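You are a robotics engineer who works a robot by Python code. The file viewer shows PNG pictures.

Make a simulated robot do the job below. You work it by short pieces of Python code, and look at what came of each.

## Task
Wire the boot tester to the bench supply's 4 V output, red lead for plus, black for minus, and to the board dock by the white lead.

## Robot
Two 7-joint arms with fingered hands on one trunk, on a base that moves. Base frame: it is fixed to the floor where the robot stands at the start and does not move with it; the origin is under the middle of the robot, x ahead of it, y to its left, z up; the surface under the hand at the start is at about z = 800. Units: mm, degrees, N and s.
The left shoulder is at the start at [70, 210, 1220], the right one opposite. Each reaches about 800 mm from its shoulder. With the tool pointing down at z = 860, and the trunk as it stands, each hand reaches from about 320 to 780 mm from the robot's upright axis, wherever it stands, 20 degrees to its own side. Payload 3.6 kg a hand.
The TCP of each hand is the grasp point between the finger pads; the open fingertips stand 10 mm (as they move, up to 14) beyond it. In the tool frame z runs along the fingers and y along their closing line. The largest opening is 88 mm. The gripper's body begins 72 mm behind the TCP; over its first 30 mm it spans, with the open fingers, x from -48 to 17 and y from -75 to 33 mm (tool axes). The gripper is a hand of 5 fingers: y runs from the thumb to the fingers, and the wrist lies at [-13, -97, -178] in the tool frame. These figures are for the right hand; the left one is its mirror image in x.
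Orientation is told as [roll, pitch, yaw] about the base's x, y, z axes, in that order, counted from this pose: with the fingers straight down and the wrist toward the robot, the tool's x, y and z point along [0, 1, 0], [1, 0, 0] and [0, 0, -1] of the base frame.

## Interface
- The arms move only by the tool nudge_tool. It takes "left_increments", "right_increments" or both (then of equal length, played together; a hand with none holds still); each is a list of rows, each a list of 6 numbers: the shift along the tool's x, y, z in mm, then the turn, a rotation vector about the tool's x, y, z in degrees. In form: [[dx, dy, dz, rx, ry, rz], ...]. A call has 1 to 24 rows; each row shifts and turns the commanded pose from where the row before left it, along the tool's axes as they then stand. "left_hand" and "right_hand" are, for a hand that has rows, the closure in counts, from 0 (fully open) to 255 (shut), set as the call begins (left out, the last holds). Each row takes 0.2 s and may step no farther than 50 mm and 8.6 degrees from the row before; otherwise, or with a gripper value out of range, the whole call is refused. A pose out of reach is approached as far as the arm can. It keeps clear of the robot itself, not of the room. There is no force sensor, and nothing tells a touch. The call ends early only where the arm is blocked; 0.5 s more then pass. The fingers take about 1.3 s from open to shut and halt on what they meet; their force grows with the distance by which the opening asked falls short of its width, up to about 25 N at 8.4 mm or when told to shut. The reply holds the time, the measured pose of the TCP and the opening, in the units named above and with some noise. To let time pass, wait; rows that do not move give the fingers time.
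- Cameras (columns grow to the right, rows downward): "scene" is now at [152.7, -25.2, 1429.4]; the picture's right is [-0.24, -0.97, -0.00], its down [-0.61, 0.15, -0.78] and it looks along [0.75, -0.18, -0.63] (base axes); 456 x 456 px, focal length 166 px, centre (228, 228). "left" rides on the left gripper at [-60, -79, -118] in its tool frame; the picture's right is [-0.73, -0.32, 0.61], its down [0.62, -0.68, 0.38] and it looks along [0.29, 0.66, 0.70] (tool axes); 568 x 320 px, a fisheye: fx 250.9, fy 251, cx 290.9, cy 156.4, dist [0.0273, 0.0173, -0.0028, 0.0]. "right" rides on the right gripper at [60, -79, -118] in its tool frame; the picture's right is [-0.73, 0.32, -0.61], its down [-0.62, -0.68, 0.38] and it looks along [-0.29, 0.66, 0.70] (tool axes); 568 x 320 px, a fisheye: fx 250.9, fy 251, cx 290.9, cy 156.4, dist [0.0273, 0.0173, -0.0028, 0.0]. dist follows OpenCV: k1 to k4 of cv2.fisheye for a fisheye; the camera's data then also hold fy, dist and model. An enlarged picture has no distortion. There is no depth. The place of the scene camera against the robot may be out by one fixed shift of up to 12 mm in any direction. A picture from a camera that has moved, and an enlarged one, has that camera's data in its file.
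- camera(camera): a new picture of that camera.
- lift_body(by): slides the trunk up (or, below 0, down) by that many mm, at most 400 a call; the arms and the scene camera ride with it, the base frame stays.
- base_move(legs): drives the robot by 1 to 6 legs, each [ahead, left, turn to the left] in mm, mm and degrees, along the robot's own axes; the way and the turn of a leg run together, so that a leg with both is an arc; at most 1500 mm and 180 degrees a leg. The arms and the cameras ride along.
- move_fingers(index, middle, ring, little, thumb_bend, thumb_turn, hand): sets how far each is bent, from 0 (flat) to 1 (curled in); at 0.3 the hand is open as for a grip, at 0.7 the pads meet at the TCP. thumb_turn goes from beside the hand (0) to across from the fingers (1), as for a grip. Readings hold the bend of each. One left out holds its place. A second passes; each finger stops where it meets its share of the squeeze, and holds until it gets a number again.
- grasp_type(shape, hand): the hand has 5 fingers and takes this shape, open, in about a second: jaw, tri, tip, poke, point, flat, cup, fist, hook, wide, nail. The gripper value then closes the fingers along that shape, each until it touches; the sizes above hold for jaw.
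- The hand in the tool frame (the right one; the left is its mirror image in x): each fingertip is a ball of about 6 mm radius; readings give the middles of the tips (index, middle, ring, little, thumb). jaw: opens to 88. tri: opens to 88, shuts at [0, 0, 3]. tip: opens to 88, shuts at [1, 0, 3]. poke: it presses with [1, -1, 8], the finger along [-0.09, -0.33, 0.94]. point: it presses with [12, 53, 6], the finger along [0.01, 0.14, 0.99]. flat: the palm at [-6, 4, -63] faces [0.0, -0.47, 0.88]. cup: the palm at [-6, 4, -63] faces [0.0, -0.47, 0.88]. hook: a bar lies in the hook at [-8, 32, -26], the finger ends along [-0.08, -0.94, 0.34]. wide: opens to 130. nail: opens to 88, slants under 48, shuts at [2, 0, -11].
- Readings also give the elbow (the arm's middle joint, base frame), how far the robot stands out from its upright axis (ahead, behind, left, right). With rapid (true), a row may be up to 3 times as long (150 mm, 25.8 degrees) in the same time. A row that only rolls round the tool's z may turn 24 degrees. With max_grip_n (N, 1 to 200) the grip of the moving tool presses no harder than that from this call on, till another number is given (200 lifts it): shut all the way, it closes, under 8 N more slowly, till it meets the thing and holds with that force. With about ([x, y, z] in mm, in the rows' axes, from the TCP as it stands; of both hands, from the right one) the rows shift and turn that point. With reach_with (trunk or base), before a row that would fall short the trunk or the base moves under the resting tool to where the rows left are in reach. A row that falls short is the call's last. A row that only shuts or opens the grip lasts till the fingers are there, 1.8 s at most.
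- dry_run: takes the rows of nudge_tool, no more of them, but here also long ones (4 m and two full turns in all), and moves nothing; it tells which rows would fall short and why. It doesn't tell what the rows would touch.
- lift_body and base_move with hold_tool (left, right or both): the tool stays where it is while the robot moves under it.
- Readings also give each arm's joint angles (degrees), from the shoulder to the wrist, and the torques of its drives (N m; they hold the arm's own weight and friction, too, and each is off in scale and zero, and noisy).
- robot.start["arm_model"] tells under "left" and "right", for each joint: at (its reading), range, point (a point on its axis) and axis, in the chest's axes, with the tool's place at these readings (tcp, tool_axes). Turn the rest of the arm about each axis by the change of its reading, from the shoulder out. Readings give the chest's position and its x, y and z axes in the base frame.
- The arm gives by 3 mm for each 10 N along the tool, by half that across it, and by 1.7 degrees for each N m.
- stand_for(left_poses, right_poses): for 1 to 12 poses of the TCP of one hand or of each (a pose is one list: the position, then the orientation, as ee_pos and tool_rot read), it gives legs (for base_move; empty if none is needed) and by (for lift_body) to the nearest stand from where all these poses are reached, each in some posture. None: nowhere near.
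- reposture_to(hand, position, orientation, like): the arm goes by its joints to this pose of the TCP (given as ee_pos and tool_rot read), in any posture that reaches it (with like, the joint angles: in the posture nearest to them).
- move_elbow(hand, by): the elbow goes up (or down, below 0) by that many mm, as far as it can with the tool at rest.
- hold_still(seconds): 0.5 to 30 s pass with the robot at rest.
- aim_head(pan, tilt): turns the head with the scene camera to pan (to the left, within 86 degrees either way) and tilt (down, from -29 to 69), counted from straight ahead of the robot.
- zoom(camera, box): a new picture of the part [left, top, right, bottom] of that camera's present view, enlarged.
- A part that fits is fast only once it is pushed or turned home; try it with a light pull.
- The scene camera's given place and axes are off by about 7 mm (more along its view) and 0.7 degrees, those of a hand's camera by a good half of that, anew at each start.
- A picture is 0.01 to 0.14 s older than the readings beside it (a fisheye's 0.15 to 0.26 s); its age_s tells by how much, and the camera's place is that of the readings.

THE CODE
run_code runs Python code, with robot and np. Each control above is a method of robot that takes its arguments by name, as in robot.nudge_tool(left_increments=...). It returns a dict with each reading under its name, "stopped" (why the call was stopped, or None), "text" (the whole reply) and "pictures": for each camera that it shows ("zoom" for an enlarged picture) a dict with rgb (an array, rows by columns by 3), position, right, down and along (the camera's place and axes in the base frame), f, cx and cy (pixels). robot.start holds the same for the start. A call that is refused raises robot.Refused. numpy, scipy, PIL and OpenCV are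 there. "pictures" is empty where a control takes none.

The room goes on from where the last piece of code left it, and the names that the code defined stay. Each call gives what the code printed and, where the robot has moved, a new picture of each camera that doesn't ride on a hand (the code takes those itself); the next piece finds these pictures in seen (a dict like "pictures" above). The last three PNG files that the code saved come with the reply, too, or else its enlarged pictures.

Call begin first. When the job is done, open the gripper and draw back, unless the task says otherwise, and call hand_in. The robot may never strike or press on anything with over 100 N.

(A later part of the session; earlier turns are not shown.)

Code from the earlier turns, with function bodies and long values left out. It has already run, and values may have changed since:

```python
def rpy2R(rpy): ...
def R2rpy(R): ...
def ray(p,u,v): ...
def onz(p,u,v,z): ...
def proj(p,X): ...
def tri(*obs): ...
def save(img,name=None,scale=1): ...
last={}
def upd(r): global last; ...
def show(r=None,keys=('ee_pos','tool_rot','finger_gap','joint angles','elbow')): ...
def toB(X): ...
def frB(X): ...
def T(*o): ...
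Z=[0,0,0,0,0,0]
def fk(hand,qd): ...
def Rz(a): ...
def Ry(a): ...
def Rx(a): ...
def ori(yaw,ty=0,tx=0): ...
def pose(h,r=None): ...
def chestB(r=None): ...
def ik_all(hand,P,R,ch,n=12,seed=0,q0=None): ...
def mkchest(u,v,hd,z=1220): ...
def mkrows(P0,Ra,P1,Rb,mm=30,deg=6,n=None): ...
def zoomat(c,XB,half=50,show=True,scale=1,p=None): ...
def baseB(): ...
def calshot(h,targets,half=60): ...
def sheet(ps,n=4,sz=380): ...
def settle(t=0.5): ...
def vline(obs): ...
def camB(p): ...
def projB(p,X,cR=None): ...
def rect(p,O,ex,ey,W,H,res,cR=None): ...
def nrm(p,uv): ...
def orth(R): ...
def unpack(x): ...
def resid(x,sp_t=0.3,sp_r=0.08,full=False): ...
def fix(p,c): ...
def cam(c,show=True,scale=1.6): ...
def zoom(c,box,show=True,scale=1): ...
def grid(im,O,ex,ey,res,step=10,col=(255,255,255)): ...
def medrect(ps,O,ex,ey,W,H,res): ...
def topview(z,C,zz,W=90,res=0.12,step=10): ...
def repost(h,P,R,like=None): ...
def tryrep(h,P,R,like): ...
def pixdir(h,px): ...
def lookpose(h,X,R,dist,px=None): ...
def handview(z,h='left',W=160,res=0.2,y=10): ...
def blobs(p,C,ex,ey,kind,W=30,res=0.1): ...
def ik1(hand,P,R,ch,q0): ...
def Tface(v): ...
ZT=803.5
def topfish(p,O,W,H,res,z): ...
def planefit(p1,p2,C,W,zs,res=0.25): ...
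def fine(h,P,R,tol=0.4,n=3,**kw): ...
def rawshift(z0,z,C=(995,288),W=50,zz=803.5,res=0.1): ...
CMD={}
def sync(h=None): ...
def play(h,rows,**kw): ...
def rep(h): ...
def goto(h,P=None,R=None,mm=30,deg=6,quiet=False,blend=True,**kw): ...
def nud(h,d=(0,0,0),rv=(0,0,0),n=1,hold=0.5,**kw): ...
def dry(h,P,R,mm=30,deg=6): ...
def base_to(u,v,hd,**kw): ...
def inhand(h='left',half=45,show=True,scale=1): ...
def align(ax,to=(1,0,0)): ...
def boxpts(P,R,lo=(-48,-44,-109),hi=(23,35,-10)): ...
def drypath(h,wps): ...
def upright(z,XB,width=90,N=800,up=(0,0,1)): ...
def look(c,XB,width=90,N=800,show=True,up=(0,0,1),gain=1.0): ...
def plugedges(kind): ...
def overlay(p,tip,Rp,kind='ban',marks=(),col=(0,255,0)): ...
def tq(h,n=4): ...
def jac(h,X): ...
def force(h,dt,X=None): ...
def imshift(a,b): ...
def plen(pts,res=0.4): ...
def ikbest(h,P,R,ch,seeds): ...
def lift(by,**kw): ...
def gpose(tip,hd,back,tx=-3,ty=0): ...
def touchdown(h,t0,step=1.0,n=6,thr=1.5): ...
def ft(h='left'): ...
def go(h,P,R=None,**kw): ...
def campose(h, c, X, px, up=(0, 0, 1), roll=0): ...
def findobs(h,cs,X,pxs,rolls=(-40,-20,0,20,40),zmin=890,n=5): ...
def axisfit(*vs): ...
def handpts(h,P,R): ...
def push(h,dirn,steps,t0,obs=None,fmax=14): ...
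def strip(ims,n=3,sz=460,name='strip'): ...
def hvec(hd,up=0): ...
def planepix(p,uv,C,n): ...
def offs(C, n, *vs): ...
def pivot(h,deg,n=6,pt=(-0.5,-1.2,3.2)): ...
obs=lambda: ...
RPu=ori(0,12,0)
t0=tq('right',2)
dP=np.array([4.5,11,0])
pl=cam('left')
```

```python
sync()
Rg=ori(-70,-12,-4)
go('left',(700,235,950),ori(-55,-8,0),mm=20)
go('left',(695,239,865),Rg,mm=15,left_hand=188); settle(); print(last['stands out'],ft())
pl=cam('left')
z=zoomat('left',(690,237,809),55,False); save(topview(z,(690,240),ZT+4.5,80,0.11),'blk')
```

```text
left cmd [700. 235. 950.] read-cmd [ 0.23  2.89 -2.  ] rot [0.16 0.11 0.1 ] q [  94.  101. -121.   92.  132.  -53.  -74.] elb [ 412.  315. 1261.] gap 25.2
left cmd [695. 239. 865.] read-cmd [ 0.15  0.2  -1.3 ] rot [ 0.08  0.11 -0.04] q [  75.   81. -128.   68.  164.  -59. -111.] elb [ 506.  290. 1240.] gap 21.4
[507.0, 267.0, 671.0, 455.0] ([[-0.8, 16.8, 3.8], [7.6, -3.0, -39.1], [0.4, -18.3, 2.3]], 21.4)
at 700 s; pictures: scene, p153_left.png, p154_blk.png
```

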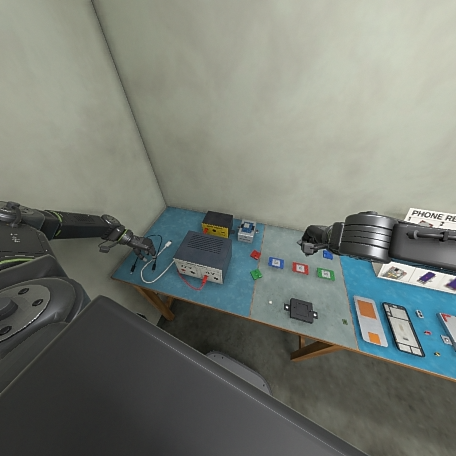

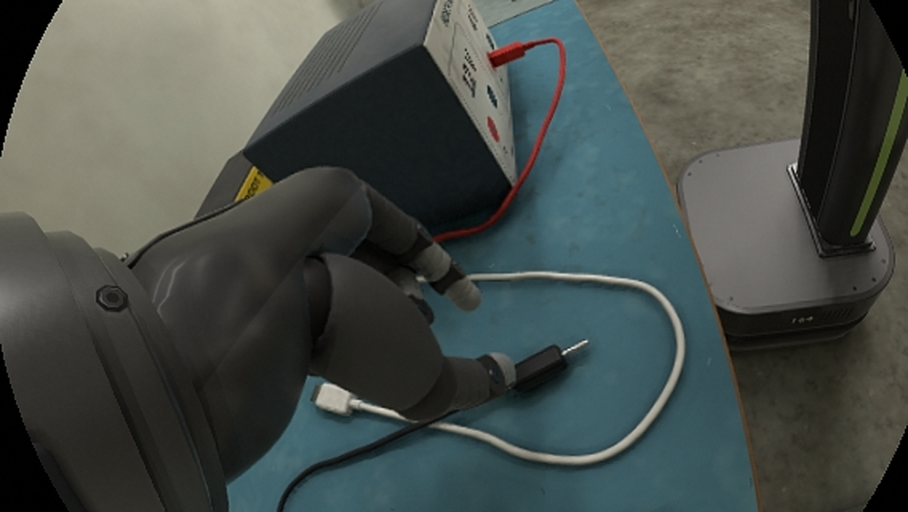

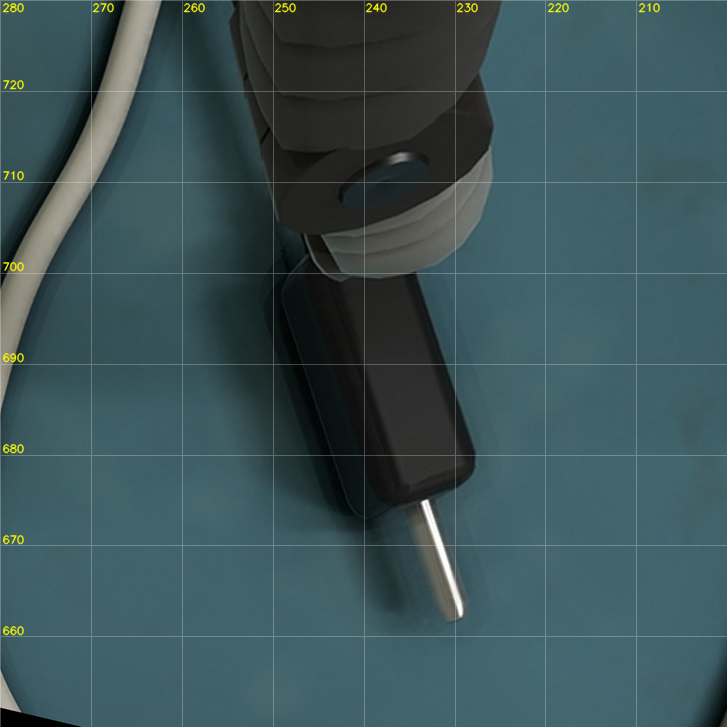

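```python
upd(robot.move_elbow(hand='left',by=-50)); settle(); rep('left')
G,Rg=gpose((662,229.3),-162,36.5,tx=-4,ty=-12)
print(dry('left',(*G,810),Rg))
go('left',(*G,830),Rg,mm=8)
go('left',(*G,816),Rg,mm=5,blend=False); t0=tq('left',3)
touchdown('left',t0,1.0,9)
z=zoomat('left',(*G,809),55,False); save(np.clip(z['rgb']*1.6,0,255),'z')
```

```text
left cmd [695.06 239.08 864.48] read-cmd [ 0.24  0.28 -0.78] rot [ 0.14  0.1  -0.02] q [ -1.  77. -31.  68. 136. -66. -97.] elb [ 465.  295. 1193.] gap 21.4
every row is in reach
left cmd [696.71 240.58 830.  ] read-cmd [-0.98  0.22 -0.3 ] rot [-0.17  0.23 -0.05] q [   5.   70.  -33.   59.  130.  -71. -100.] elb [ 476.  279. 1156.] gap 21.4
left cmd [696.71 240.58 816.  ] read-cmd [0.07 0.83 0.5 ] rot [-0.2   0.32 -0.06] q [   7.   67.  -33.   55.  128.  -72. -102.] elb [ 480.  272. 1147.] gap 21.4
cmd z 815.0 read 816.7 F [-0.04 -0.37 -0.52] [[-0.8, 16.8, 3.8], [7.6, -3.0, -39.1], [0.4, -18.3, 2.3]]
cmd z 814.0 read 814.4 F [-0.28  0.   -0.04] [[-0.8, 16.8, 3.8], [7.6, -3.0, -39.1], [0.4, -18.3, 2.3]]
cmd z 813.0 read 813.7 F [ 0.06  0.09 -0.08] [[-0.8, 16.8, 3.8], [7.6, -3.0, -39.1], [0.4, -18.3, 2.3]]
cmd z 812.0 read 811.4 F [-0.3   0.06  0.2 ] [[-0.8, 16.8, 3.8], [7.6, -3.0, -39.1], [0.4, -18.3, 2.3]]
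cmd z 811.0 read 811.4 F [-0.33 -0.18 -0.23] [[-0.8, 16.8, 3.8], [7.6, -3.0, -39.1], [0.4, -18.3, 2.3]]
cmd z 810.0 read 811.4 F [-0.04 -0.18 -2.44] [[-0.8, 16.8, 3.8], [7.6, -3.0, -39.1], [0.4, -18.3, 2.3]]
at 716 s; pictures: scene, p155_z.png
```

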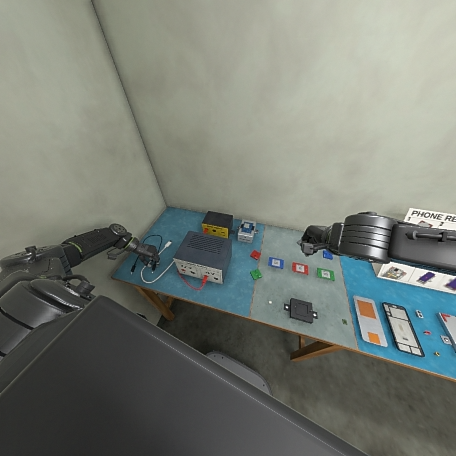

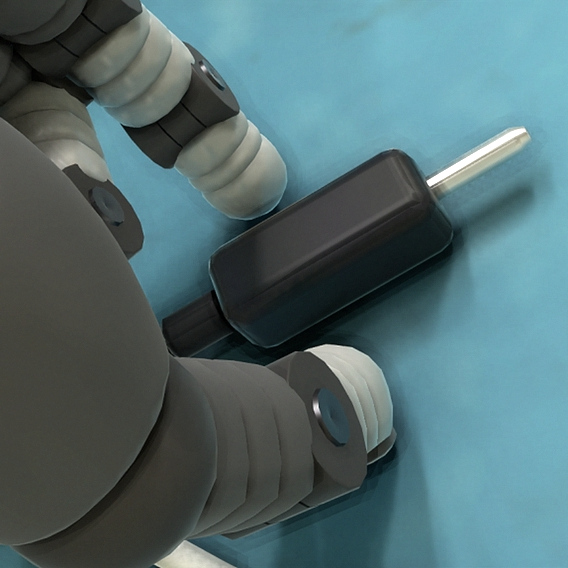

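```python
play('left',[Z]*4,left_hand=255,max_grip_n=18); settle(); print(ft())
nud('left',(0,0,35),n=5); print(ft()); z=inhand(half=55,show=False); a=np.clip(z['rgb']*1.6,0,255).astype(np.uint8)
go('left',(720,250,980),ori(-45,-20,-5),mm=12)
lift(100)
go('left',(720,250,1200),ori(-10,-35,-20),mm=12)
go('left',(720,230,1345),ori(10,-45,-30),mm=12); settle(2); print(ft())
z=inhand(half=55,show=False); strip([a,np.clip(z['rgb']*1.6,0,255).astype(np.uint8)],2,450)
upd(robot.aim_head(pan=45,tilt=38))
zs=zoomat('scene',(720,200,1050),105,True,1.8)
```

```text
([[-2.2, 6.8, 3.7], [7.4, -1.7, -49.7], [0.0, -11.8, 2.0]], 5.1)
([[-2.2, 6.8, 3.7], [7.4, -1.7, -49.7], [-0.7, -12.6, 3.1]], 5.5)
left cmd [720. 250. 980.] read-cmd [ 2.43 -2.1   2.8 ] rot [ 0.12 -0.12 -0.2 ] q [ 14.  98. -53.  80. 164. -56. -82.] elb [ 455.  308. 1302.] gap 5.9
chest [ 286.8  -187.43 1376.2 ] L [ 720.63  247.87 1082.  ] R [ 729.22 -330.77 1180.8 ]
left cmd [ 720.  250. 1200.] read-cmd [ 1.01  3.13 -1.3 ] rot [0.18 0.18 0.46] q [ 79. 121. -98. 106. 160. -34. -43.] elb [ 310.  305. 1392.] gap 4.0
left cmd [ 720.  230. 1345.] read-cmd [-0.47  0.27 -1.  ] rot [-0.08 -0.04  0.06] q [ 67. 138. -75. 129. 144.  -6.   6.] elb [ 247.  262. 1462.] gap 4.2
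([[-0.8, 6.8, 3.6], [6.8, -2.3, -49.4], [-0.4, -12.7, 2.5]], 4.2)
at 735 s; pictures: scene, p156_strip.png, p157_zscene.png
```

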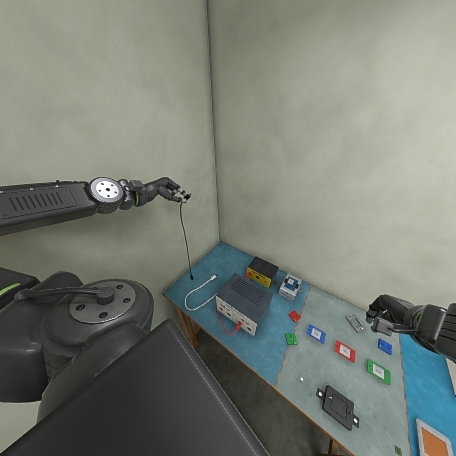

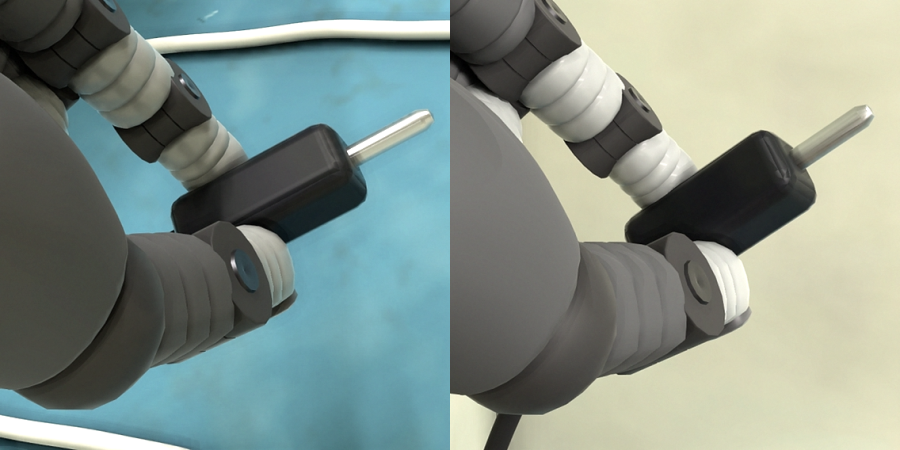

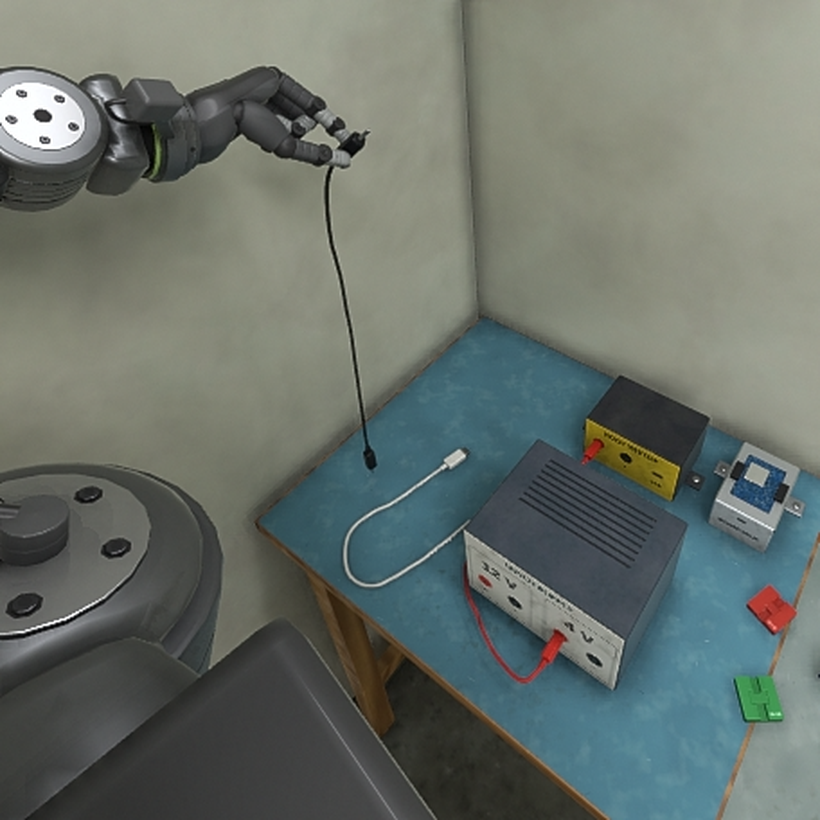

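```python
go('right',(680,-400,1180),ori(10,0,0),mm=25)
go('left',(760,200,1415),ori(15,-45,-30),mm=10)
base_to(250,-460,0); settle(2)
print(dry('left',(880,-150,1415),ori(20,-45,-30)))
go('left',(880,-150,1415),ori(20,-45,-30),mm=8); settle(3)
upd(robot.aim_head(pan=25,tilt=38))
zs=zoomat('scene',(860,-130,1000),70,True,1.8)
upd(robot.grasp_type(shape='fist',hand='right'))
PO,RO=campose('right',np.array([780,-520,1020.]),(860,-130,880),(200,130),roll=-90)
go('right',PO,RO,mm=25,deg=7); settle()
ur=look('right',(870,-130,920),300)
```

```text
right cmd [ 680. -400. 1180.] read-cmd [-0.46  2.51 -0.2 ] rot [-0.12  0.08  0.4 ] q [ 106.   58. -111.  138.   56.  -62.   69.] elb [ 449. -680. 1412.] gap 2.8
left cmd [ 760.  200. 1415.] read-cmd [0.17 0.09 0.8 ] rot [ 0.06 -0.07 -0.11] q [ 40. 145. -50. 129. 138.   4.  34.] elb [ 288.  223. 1562.] gap 4.2
base (array([ 249.06, -457.13]), 0.3000000000000007) L [ 646.73    7.78 1415.8 ] R [ 676.68 -592.87 1179.9 ] [471.0, 267.0, 535.0, 525.0]
left hand would fall short: row 6, 7, 8, 9, 10 (row 6: joint 2, 5 at its end (1 is at the shoulder); short by 20.0 mm and 0.0 degrees; another posture of the arm reaches the last pose; with reach_with the robot looks for a place from which the rows are in reach)
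SKIP (880, -150, 1415) left hand would fall short: row 6, 7, 8, 9, 10 (row 6: joint 2, 5 at its end (1 is at the shoulder); short by 20.0 mm and 0.0 degrees; another posture of the arm reaches the last pose; with reach_with the robot looks for a place from which the rows are in reach)
right cmd [ 817.43 -371.42 1036.94] read-cmd [-1.1   1.26  0.26] rot [-0.06  0.06  0.34] q [ 46.  19. -67.  71. -56.  35.  13.] elb [ 544. -744. 1171.] gap 0.2
at 755 s; pictures: scene, p158_zscene.png, p159_uright.png
```

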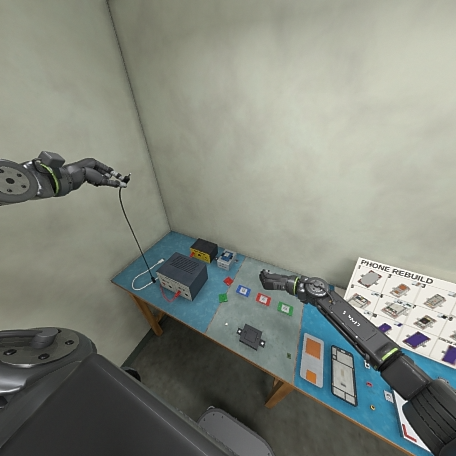

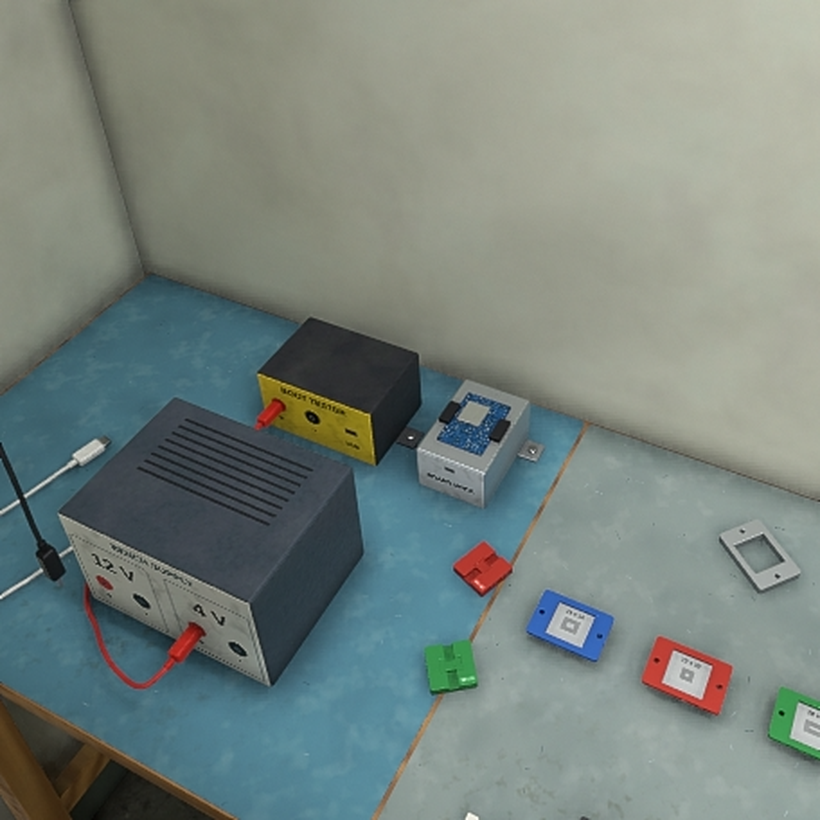

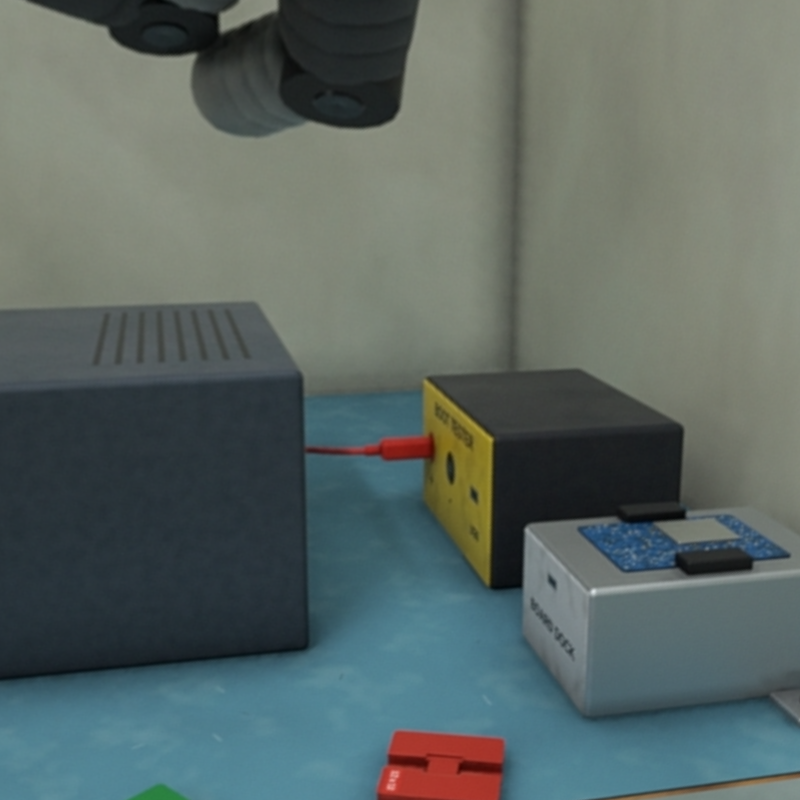

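```python
rep('left')
upd(robot.move_elbow(hand='left',by=-200)); settle(); rep('left')
for R in (ori(20,-45,-30),ori(40,-45,-20),ori(60,-50,-10)):
    print(dry('left',(880,-150,1415),R))
```

```text
left cmd [ 646.73    7.78 1415.8 ] read-cmd [-0.16  1.01 -1.2 ] rot [-0.07  0.07 -0.  ] q [ 40. 145. -50. 129. 138.   4.  34.] elb [ 177.  -52. 1562.] gap 4.3
left cmd [ 646.73    7.78 1415.8 ] read-cmd [-0.41  0.81 -1.1 ] rot [-0.07  0.07 -0.  ] q [ 41. 144. -50. 129. 148.   4.  23.] elb [ 179.  -50. 1563.] gap 4.3
left hand would fall short: row 6, 7, 8, 9, 10 (row 6: joint 2, 5 at its end (1 is at the shoulder); short by 11.0 mm and 1.0 degrees; another posture of the arm reaches the last pose; with reach_with the robot looks for a place from which the rows are in reach)
left hand would fall short: row 3, 4, 5, 6, 7, 8, 9, 10 (row 3: joint 2, 5 at its end (1 is at the shoulder); short by 19.0 mm and 1.0 degrees; another posture of the arm reaches the last pose; with reach_with the robot looks for a place from which the rows are in reach)
left hand would fall short: row 2, 3, 4, 5, 6, 7, 8, 9, 10 (row 2: joint 2, 5 at its end (1 is at the shoulder); short by 10.0 mm and 1.0 degrees; another posture of the arm reaches the last pose; with reach_with the robot looks for a place from which the rows are in reach)
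at 757 s; pictures: scene
```

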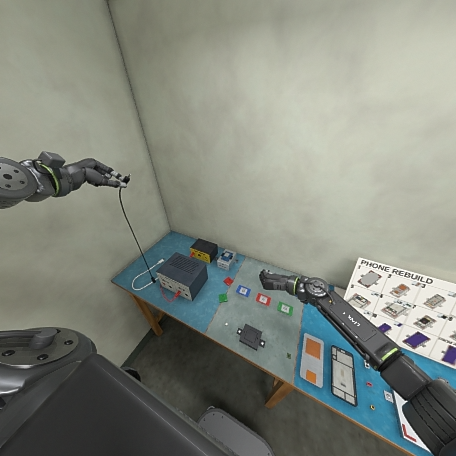

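```python
for R in (ori(10,-25,-15),ori(20,-30,-10),ori(5,-20,-30),ori(30,-25,-20)):
    print(drypath('left',[((690,0,1415),R),((880,-150,1415),R)])[0][:150])
print(ik_all('left',(880,-150,1415),ori(20,-30,-15),chestB(),n=8))
```

```text
every row is in reach
every row is in reach
every row is in reach
left hand would fall short: row 2, 3, 4, 5, 6, 7, 8, 9, 10 (row 2: joint 2, 5 at its end (1 is at the shoulder); short by 14.0 mm and 7.0 degrees; ano
[(array([ -34.79,  126.99,   42.49,   93.12,  -94.56,   39.91, -102.23]), 20.010723187740695, array([ 448.13,  -11.29, 1522.14])), (array([ 107.99,   60.98,  -84.18,   93.08, -111.07,   61.85, -108.63]), 19.14709502898922, array([ 480.81,    9.71, 1426.46])), (array([142.97, -17.53, 133.81,  93.11, -80.3 , -46.58, -46.15]), 5.466603756241682, array([ 513.11, -316.32, 1596.95]))]
at 757 s; pictures: scene
```

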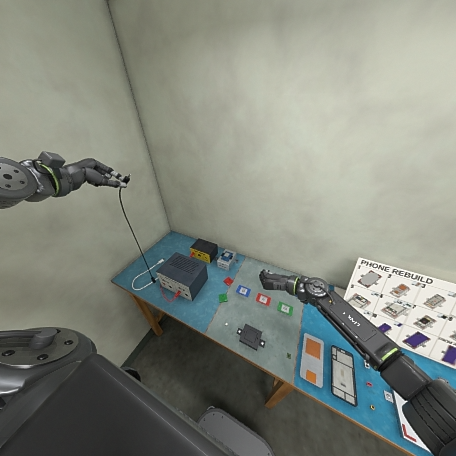

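```python
R=ori(20,-30,-10)
go('left',(690,0,1418),R,mm=8,deg=4)
go('left',(880,-165,1418),R,mm=8); settle(3); print(ft())
zs=zoomat('scene',(860,-130,960),60,True,1.8)
ur=look('right',(870,-130,920),300)
```

```text
left cmd [ 690.    0. 1418.] read-cmd [ 0.55 -0.07 -1.  ] rot [ 0.   -0.05  0.06] q [ 30. 129. -28. 107. 136. -35.  24.] elb [ 251.   -3. 1542.] gap 4.3
left cmd [ 880. -165. 1418.] read-cmd [ 1.56 -0.13  2.2 ] rot [ 0.09 -0.24 -0.04] q [-27. 136.  28.  90. 107. -33.  68.] elb [ 447.  -44. 1564.] gap 4.3
([[-0.8, 6.8, 3.6], [6.8, -2.3, -49.4], [-0.3, -14.0, 3.4]], 4.3)
at 769 s; pictures: scene, p160_zscene.png, p161_uright.png
```

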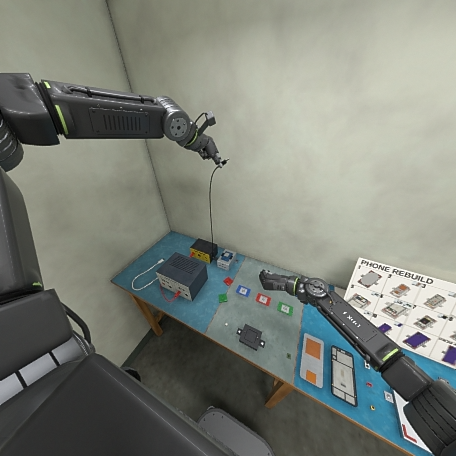

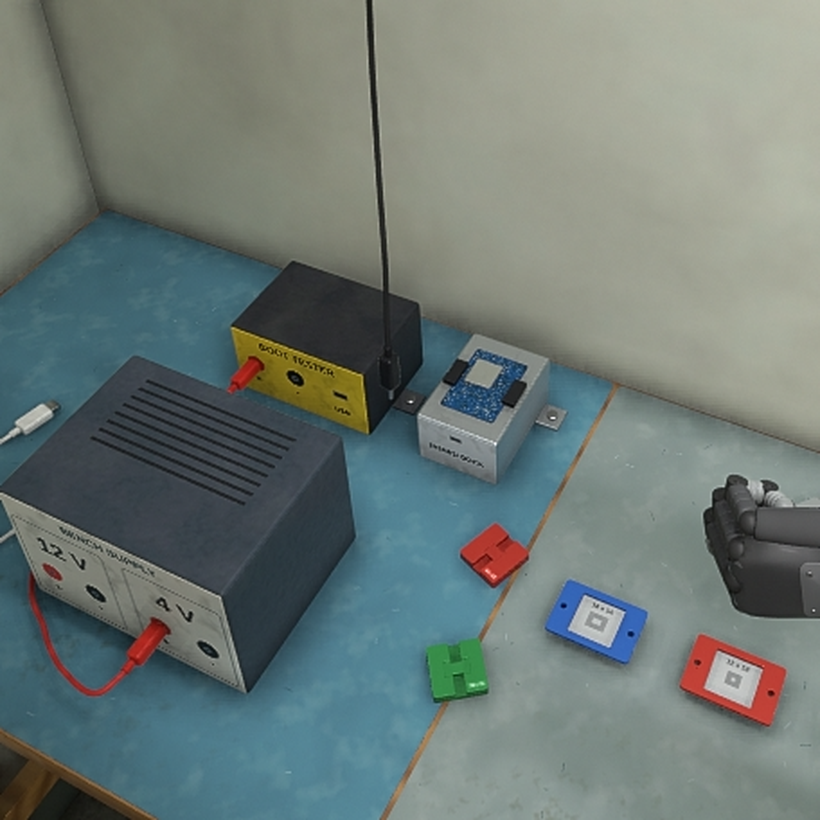

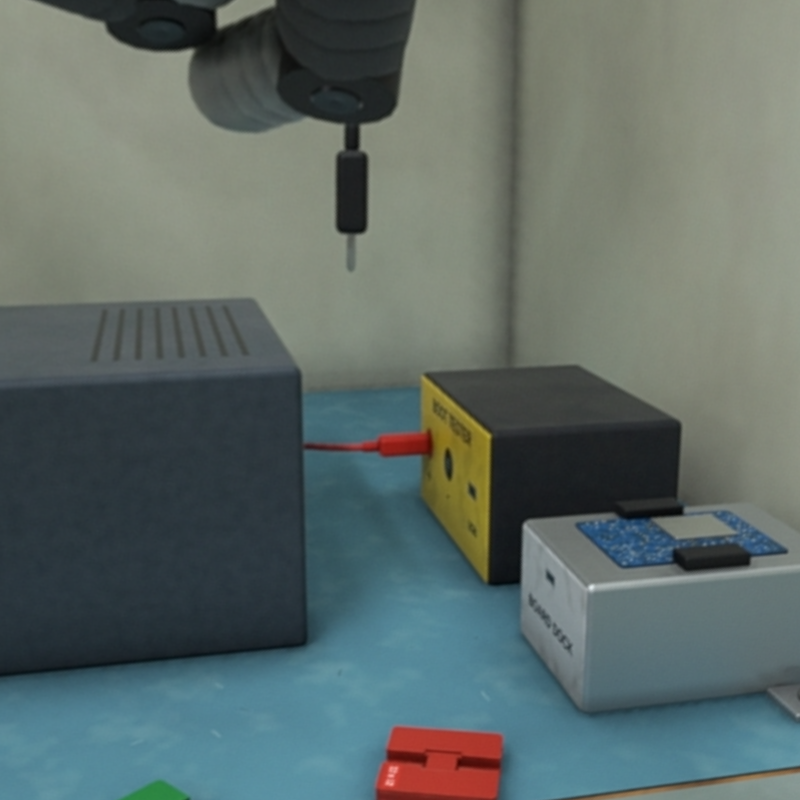

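```python
tip,e=T((zs,392/1.8,401/1.8),(ur,351,271)); off=tip-CMD['left'][0]; print(tip,e,off)
P1=np.array([910,-130,880])-off; print(P1)
go('left',P1,mm=8); settle(1)
lift(-62); settle(1)
ur=look('right',(890,-130,840),160,show=False); a=ur['rgb']
go('left',CMD['left'][0]+[-8,0,-18],mm=4,quiet=True); settle(1); b=look('right',(890,-130,840),160,show=False)['rgb']
go('left',CMD['left'][0]+[-45,0,-45],mm=5); settle(1); c=look('right',(870,-130,840),160,show=False)['rgb']
strip([a,b,c],3,460)
zs=zoomat('scene',(830,-130,900),60,True,1.8)
```

```text
[ 854.8  -117.46  967.74] [0.7, 0.7] [ -25.82   47.59 -451.14]
[ 935.82 -177.59 1331.14]
left cmd [ 935.82 -177.59 1331.14] read-cmd [0.45 0.04 1.16] rot [-0.08 -0.09 -0.04] q [-45. 139.  34.  83.  95. -25.  77.] elb [ 508.  -57. 1525.] gap 4.3
chest [ 253.99 -456.88 1308.9 ] L [ 936.19 -177.05 1270.6 ] R [ 815.46 -372.4   976.1 ]
left cmd [ 883.19 -177.05 1207.6 ] read-cmd [ 1.89 -0.64  0.9 ] rot [-0.05 -0.13 -0.02] q [-44. 130.  32. 101.  62. -26. 104.] elb [ 480.  -20. 1442.] gap 4.3
at 783 s; pictures: scene, p162_strip.png, p163_zscene.png
```

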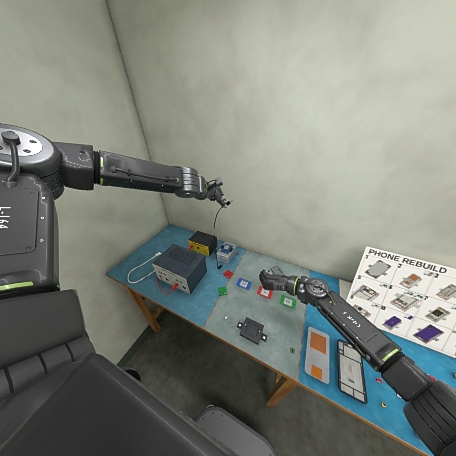

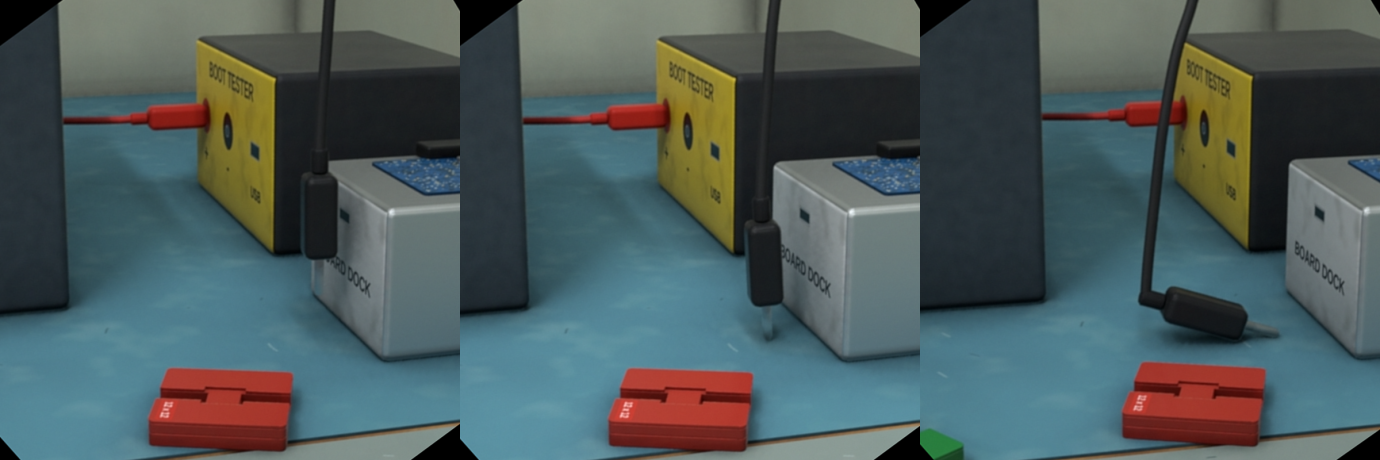

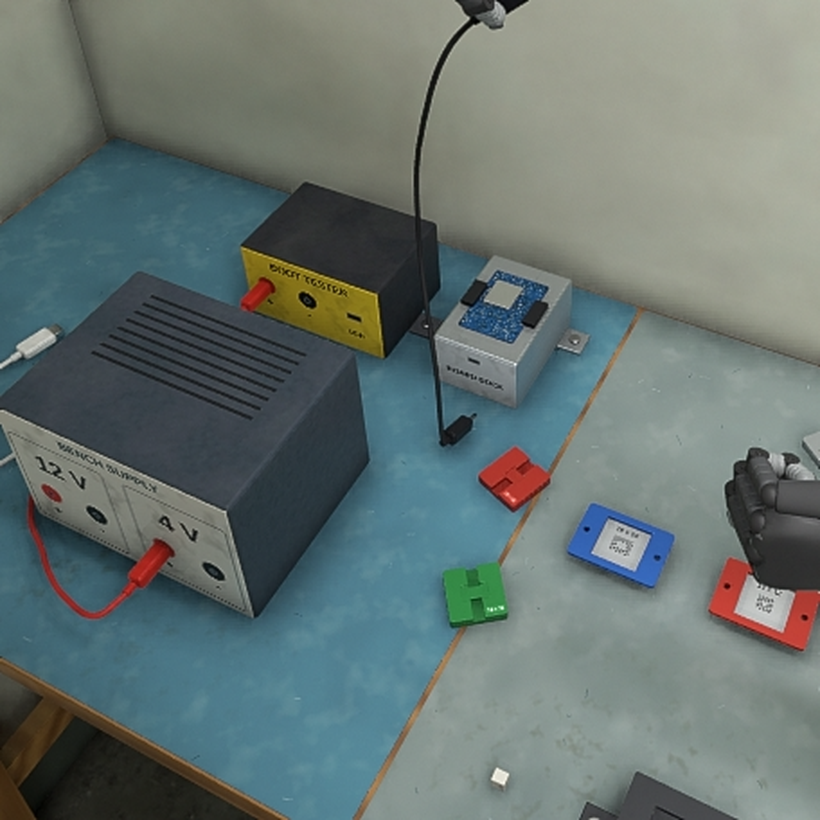

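```python
import inspect
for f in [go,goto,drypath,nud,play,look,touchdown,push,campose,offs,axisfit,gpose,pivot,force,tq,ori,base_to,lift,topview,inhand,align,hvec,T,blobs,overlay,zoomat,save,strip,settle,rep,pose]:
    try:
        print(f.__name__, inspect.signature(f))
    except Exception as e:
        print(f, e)
rep()
print(baseB(), chestB())
```

```text
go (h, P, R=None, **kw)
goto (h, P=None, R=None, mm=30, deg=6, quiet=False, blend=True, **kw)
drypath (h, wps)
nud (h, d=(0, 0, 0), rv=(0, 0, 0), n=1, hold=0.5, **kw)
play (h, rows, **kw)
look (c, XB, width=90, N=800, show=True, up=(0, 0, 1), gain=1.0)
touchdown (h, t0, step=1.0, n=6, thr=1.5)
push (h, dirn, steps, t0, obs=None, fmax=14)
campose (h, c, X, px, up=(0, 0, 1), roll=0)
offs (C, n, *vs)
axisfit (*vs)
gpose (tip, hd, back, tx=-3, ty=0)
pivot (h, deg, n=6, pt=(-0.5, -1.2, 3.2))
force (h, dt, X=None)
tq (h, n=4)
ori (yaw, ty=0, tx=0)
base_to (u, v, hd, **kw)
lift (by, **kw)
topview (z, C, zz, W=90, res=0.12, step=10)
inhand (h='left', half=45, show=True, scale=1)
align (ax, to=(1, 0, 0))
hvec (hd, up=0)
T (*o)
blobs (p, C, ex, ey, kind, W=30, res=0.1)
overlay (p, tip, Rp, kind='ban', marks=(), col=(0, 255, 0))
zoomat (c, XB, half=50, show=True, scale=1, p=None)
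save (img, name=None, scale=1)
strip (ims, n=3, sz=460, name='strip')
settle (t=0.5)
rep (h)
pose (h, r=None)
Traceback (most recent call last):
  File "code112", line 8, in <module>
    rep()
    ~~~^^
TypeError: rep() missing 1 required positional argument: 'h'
at 783 s; pictures: none, as the robot has not moved
```

```python
rep('left'); rep('right')
print(baseB(), chestB())
print(last['text'][:1500] if 'text' in last else last.keys())
ps=cam('scene'); pr=cam('right'); pl=cam('left')
save(ps['rgb'],'s',2); save(pr['rgb'],'r',2); save(pl['rgb'],'l',2)
```

```text
left cmd [ 883.95 -177.31 1207.96] read-cmd [ 1.04 -0.42  0.54] rot [-0.03 -0.08 -0.01] q [-44. 130.  32. 100.  62. -26. 104.] elb [ 480.  -20. 1442.] gap 4.3
right cmd [ 815.46 -372.4   976.1 ] read-cmd [-0.2  -0.61 -0.1 ] rot [ 0.07  0.07 -0.  ] q [ 46.  20. -67.  71. -57.  34.  14.] elb [ 541. -748. 1111.] gap 0.2
(array([ 248.97, -457.16]), 0.3000000000000007) (array([ 253.6 , -456.71, 1308.6 ]), array([[ 1., -0.,  0.],
       [ 0.,  1.,  0.],
       [-0., -0.,  1.]]))
time_s: 782.7
left_ee_pos: [766.7, -476.4, 1208.5]
left_tool_rot: [-30.5, -8.9, 4.5]
left_finger_gap: 4.3
left_shape: tip
left_bend: [0.68, 1.0, 1.0, 1.0, 0.66, 1.0]
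left_fingertips: [[-0.8, 6.8, 3.6], [6.8, -2.3, -49.4], [21.8, -4.8, -54.8], [31.1, -4.8, -59.7], [-0.3, -14.0, 3.4]]
left_joint angles: [-44.4, 129.8, 31.8, 100.5, 61.7, -25.9, 104.4]
left_joint torques: [12.01, 4.3, 4.48, -2.38, -0.17, 0.31, -0.15]
left_elbow: [442.6, -186.3, 1442.3]
right_ee_pos: [633.0, -634.9, 976.0]
right_tool_rot: [-73.9, 5.8, 113.5]
right_finger_gap: 0.2
right_shape: fist
right_bend: [1.0, 1.0, 1.0, 1.0, 0.86, 0.84]
right_fingertips: [[3.6, -5.5, -49.3], [-8.3, -6.2, -49.6], [-21.5, -8.5, -53.6], [-30.8, -8.3, -56.1], [17.3, 15.8, -16.5]]
right_joint angles: [46.1, 19.7, -67.3, 71.4, -56.6, 34.3, 13.6]
right_joint torques: [12.72, -0.57, 4.78, 2.56, 0.43, -0.21, -0.06]
right_elbow: [245.1, -890.0, 1111.1]
trunk travel left (down, up): [-845.0, 95.0]
robot x, y, heading: [73.1, -515.4, -20.2]
stands out: [656.0, 267.0, 515.0, 365.0]
chest position: [77.6, -516.6, 1308.6]
chest axes: [[0.9378, -0.3472, -0.0031], [0.3472, 0.9378, -0.0009], [0.0032, -0.0002, 1.0]]
head pan, tilt: [25.0, 38.0]
at 783 s; pictures: p167_s.png, p168_r.png, p169_l.png
```

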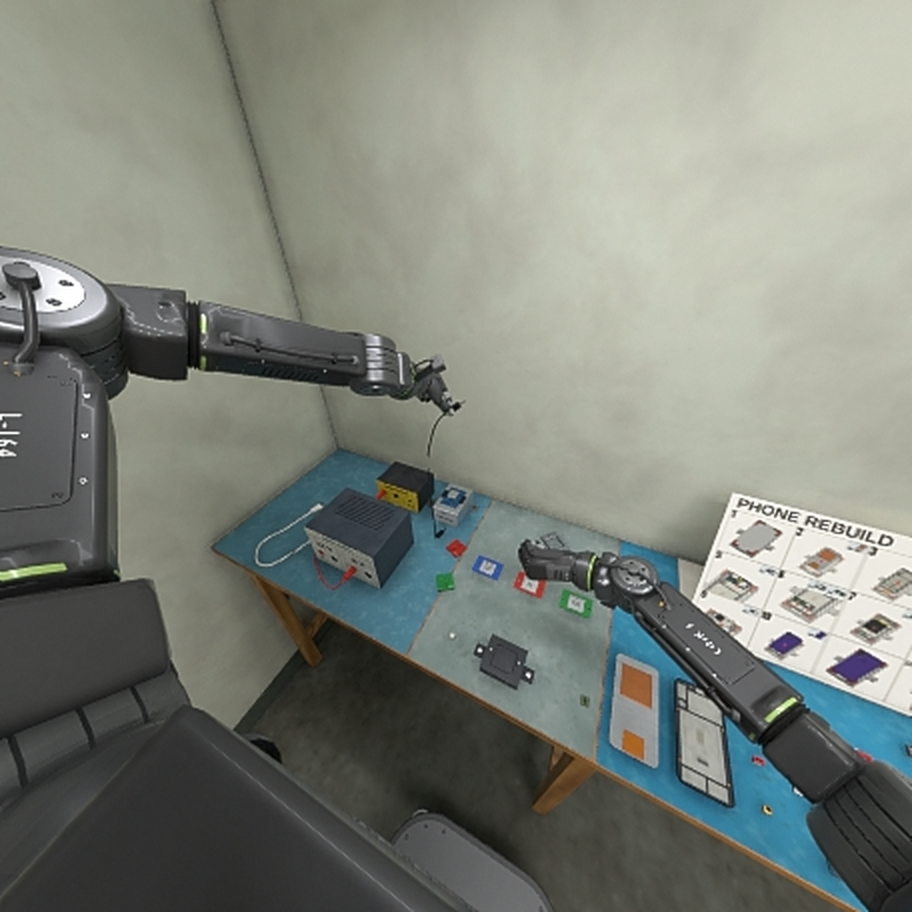

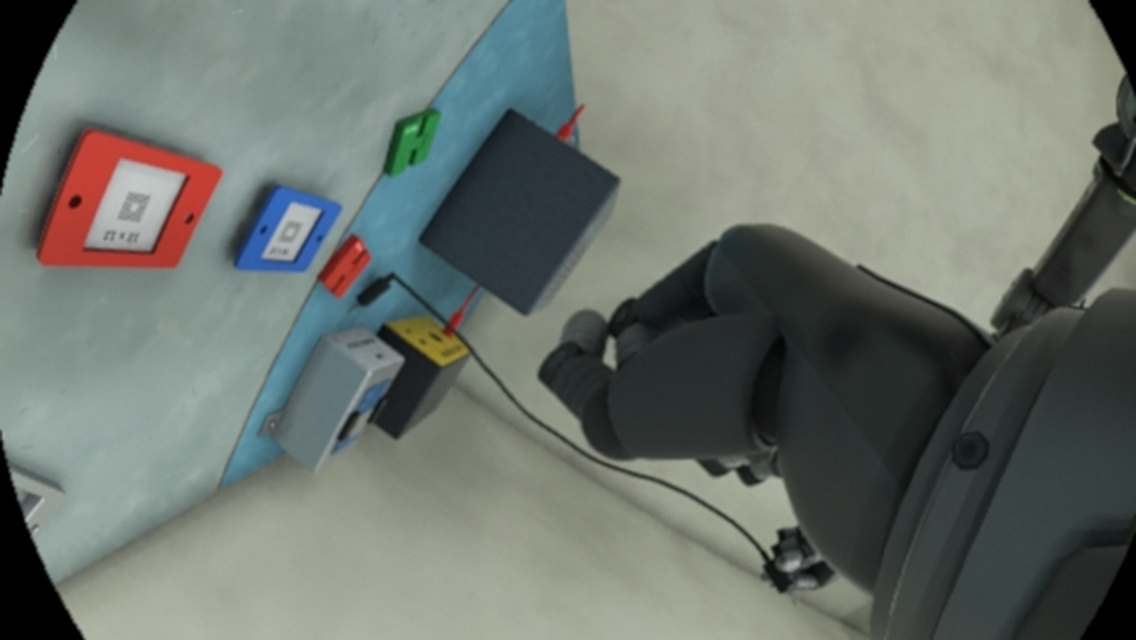

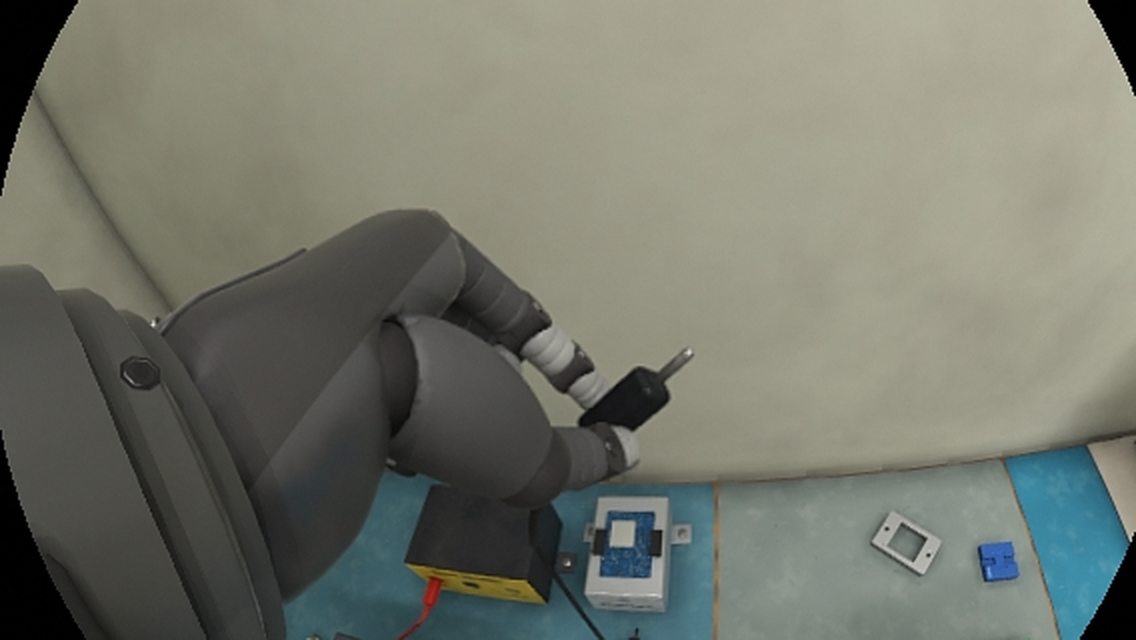

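```python
P,R=pose('left')
a=look('left',P,110); b=look('right',P,140)
print(R)
```

```text
[[-0.29  0.9   0.34]
 [ 0.81  0.42 -0.4 ]
 [-0.5   0.15 -0.85]]
at 783 s; pictures: p170_uleft.png, p171_uright.png
```

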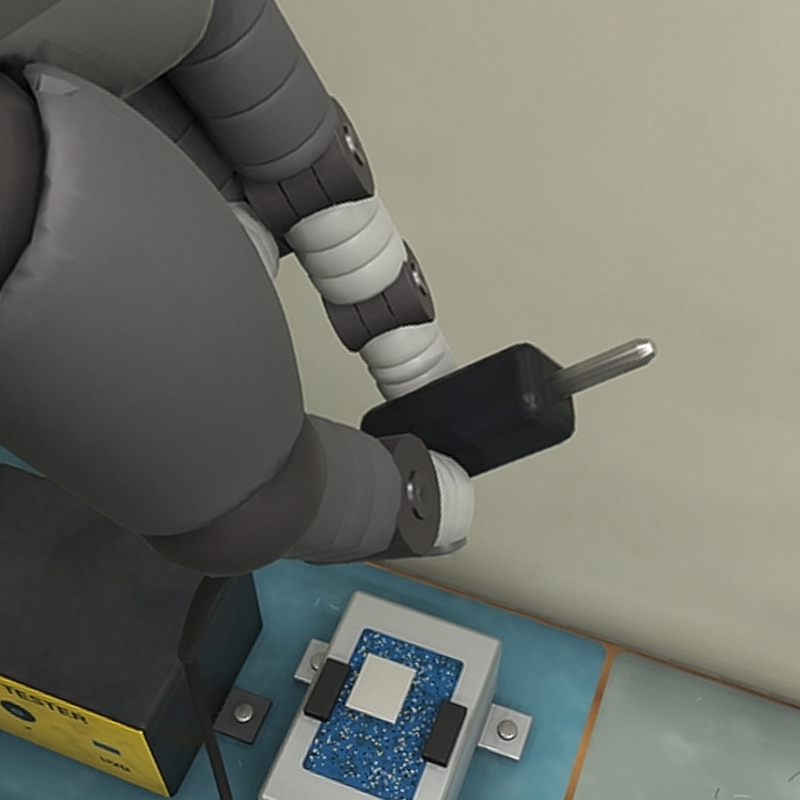

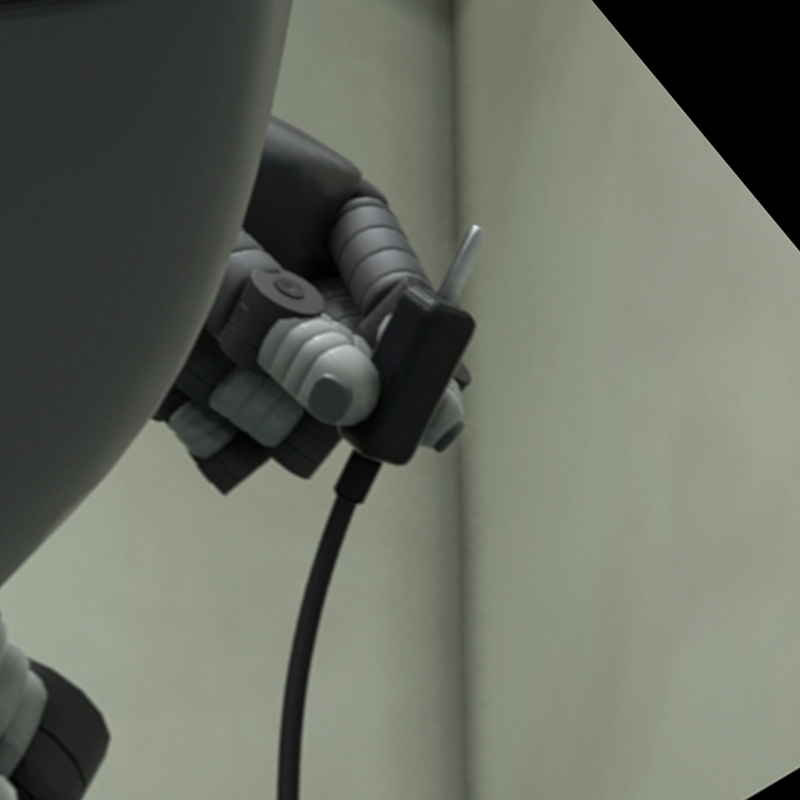

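```python
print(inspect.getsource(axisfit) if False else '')
r=axisfit((a,(654,346),(560,387)),(b,(478,225),(447,297)))
print(r)
P,R=pose('left')
print(R.T@(r[0]-P), R.T@r[1])
```

```text
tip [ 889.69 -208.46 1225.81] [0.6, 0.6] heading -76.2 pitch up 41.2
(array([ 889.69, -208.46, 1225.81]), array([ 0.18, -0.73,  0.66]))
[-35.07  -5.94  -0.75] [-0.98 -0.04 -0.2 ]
at 783 s; pictures: none, as the robot has not moved
```

```python
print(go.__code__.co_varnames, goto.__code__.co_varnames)
w=[((830,-175,1160),ori(30,-28,-8)),((770,-170,1100),ori(45,-24,-6)),((710,-165,1040),ori(60,-20,-4)),((660,-160,990),ori(70,-15,-4)),((630,-110,940),ori(85,-12,-4)),((640,-65,900),ori(89,-12,-4))]
for k in range(1,len(w)+1):
    print(k, drypath('left',[(np.array(p,float),R) for p,R in w[:k]]))
```

```text
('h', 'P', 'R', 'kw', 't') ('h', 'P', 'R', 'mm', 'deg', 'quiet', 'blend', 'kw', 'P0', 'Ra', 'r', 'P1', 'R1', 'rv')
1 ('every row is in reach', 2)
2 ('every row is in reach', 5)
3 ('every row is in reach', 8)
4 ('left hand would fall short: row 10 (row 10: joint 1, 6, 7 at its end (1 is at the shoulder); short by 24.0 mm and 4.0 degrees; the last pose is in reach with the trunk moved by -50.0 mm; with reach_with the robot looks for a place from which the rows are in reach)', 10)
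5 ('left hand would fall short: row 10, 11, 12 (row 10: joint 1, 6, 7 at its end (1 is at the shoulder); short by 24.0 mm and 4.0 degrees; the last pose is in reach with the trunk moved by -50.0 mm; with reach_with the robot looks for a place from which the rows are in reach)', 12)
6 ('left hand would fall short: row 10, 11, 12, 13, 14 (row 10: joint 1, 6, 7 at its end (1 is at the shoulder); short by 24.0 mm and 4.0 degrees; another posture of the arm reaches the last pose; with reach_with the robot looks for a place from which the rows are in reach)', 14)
at 783 s; pictures: scene
```

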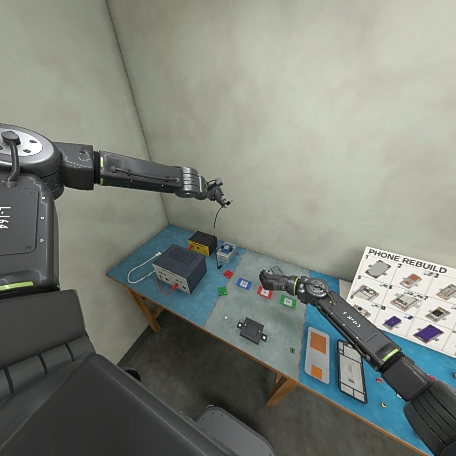

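```python
for k in range(3):
    P,R=CMD['left'] if isinstance(CMD['left'],tuple) else (None,None)
    P,R=pose('left')
    go('left',P+np.array([0,0,-43.]),ori(20+8*(k+1),-30+3*(k+1),-10+2*(k+1)))
    u,v=baseB()[0]
    base_to(u-43,-455,0)
    sync('left'); sync('right')
    rep('left')
settle(1.0)
print(baseB())
p=look('right',np.array([800,-140,900.]),400)
```

```text
left cmd [ 884.99 -177.73 1165.5 ] read-cmd [-1.29 -1.12 -0.2 ] rot [-0.14 -0.29 -0.28] q [-51. 132.  35. 102.  52. -35. 117.] elb [ 499.  -27. 1426.] gap 4.3
base (array([ 209.13, -458.82]), 0.3000000000000007) L [ 843.09 -175.88 1166.2 ] R [ 774.08 -369.09  976.  ] [657.0, 267.0, 508.0, 365.0]
left cmd [ 843.09 -175.88 1166.2 ] read-cmd [0. 0. 0.] rot [0. 0. 0.] q [-51. 132.  35. 101.  53. -34. 117.] elb [ 460.  -26. 1428.] gap 4.3
left cmd [ 843.09 -175.88 1123.2 ] read-cmd [-0.85  0.86 -0.2 ] rot [-0.05 -0.07  0.14] q [-57. 136.  36. 100.  50. -42. 126.] elb [ 484.  -42. 1413.] gap 4.3
base (array([ 164.49, -450.52]), 0.3999999999999986) L [ 799.91 -172.06 1122.1 ] R [ 730.66 -365.46  976.3 ] [656.0, 267.0, 492.0, 365.0]
left cmd [ 799.91 -172.06 1122.1 ] read-cmd [0. 0. 0.] rot [0. 0. 0.] q [-57. 136.  36. 100.  50. -42. 126.] elb [ 440.  -40. 1413.] gap 4.3
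left cmd [ 799.91 -172.06 1079.1 ] read-cmd [-1.31 -1.34  1.7 ] rot [-0.06  0.41 -0.12] q [-64. 141.  37.  96.  52. -47. 132.] elb [ 464.  -59. 1402.] gap 4.3
base (array([ 122.41, -455.9 ]), 0.3999999999999986) L [ 758.85 -177.59 1080.  ] R [ 688.7  -371.75  974.9 ] [656.0, 267.0, 471.0, 365.0]
left cmd [ 758.85 -177.59 1080.  ] read-cmd [0. 0. 0.] rot [0. 0. 0.] q [-64. 141.  37.  96.  51. -47. 132.] elb [ 426.  -67. 1397.] gap 4.3
(array([ 122.41, -455.9 ]), 0.3999999999999986)
at 794 s; pictures: scene, p172_uright.png
```

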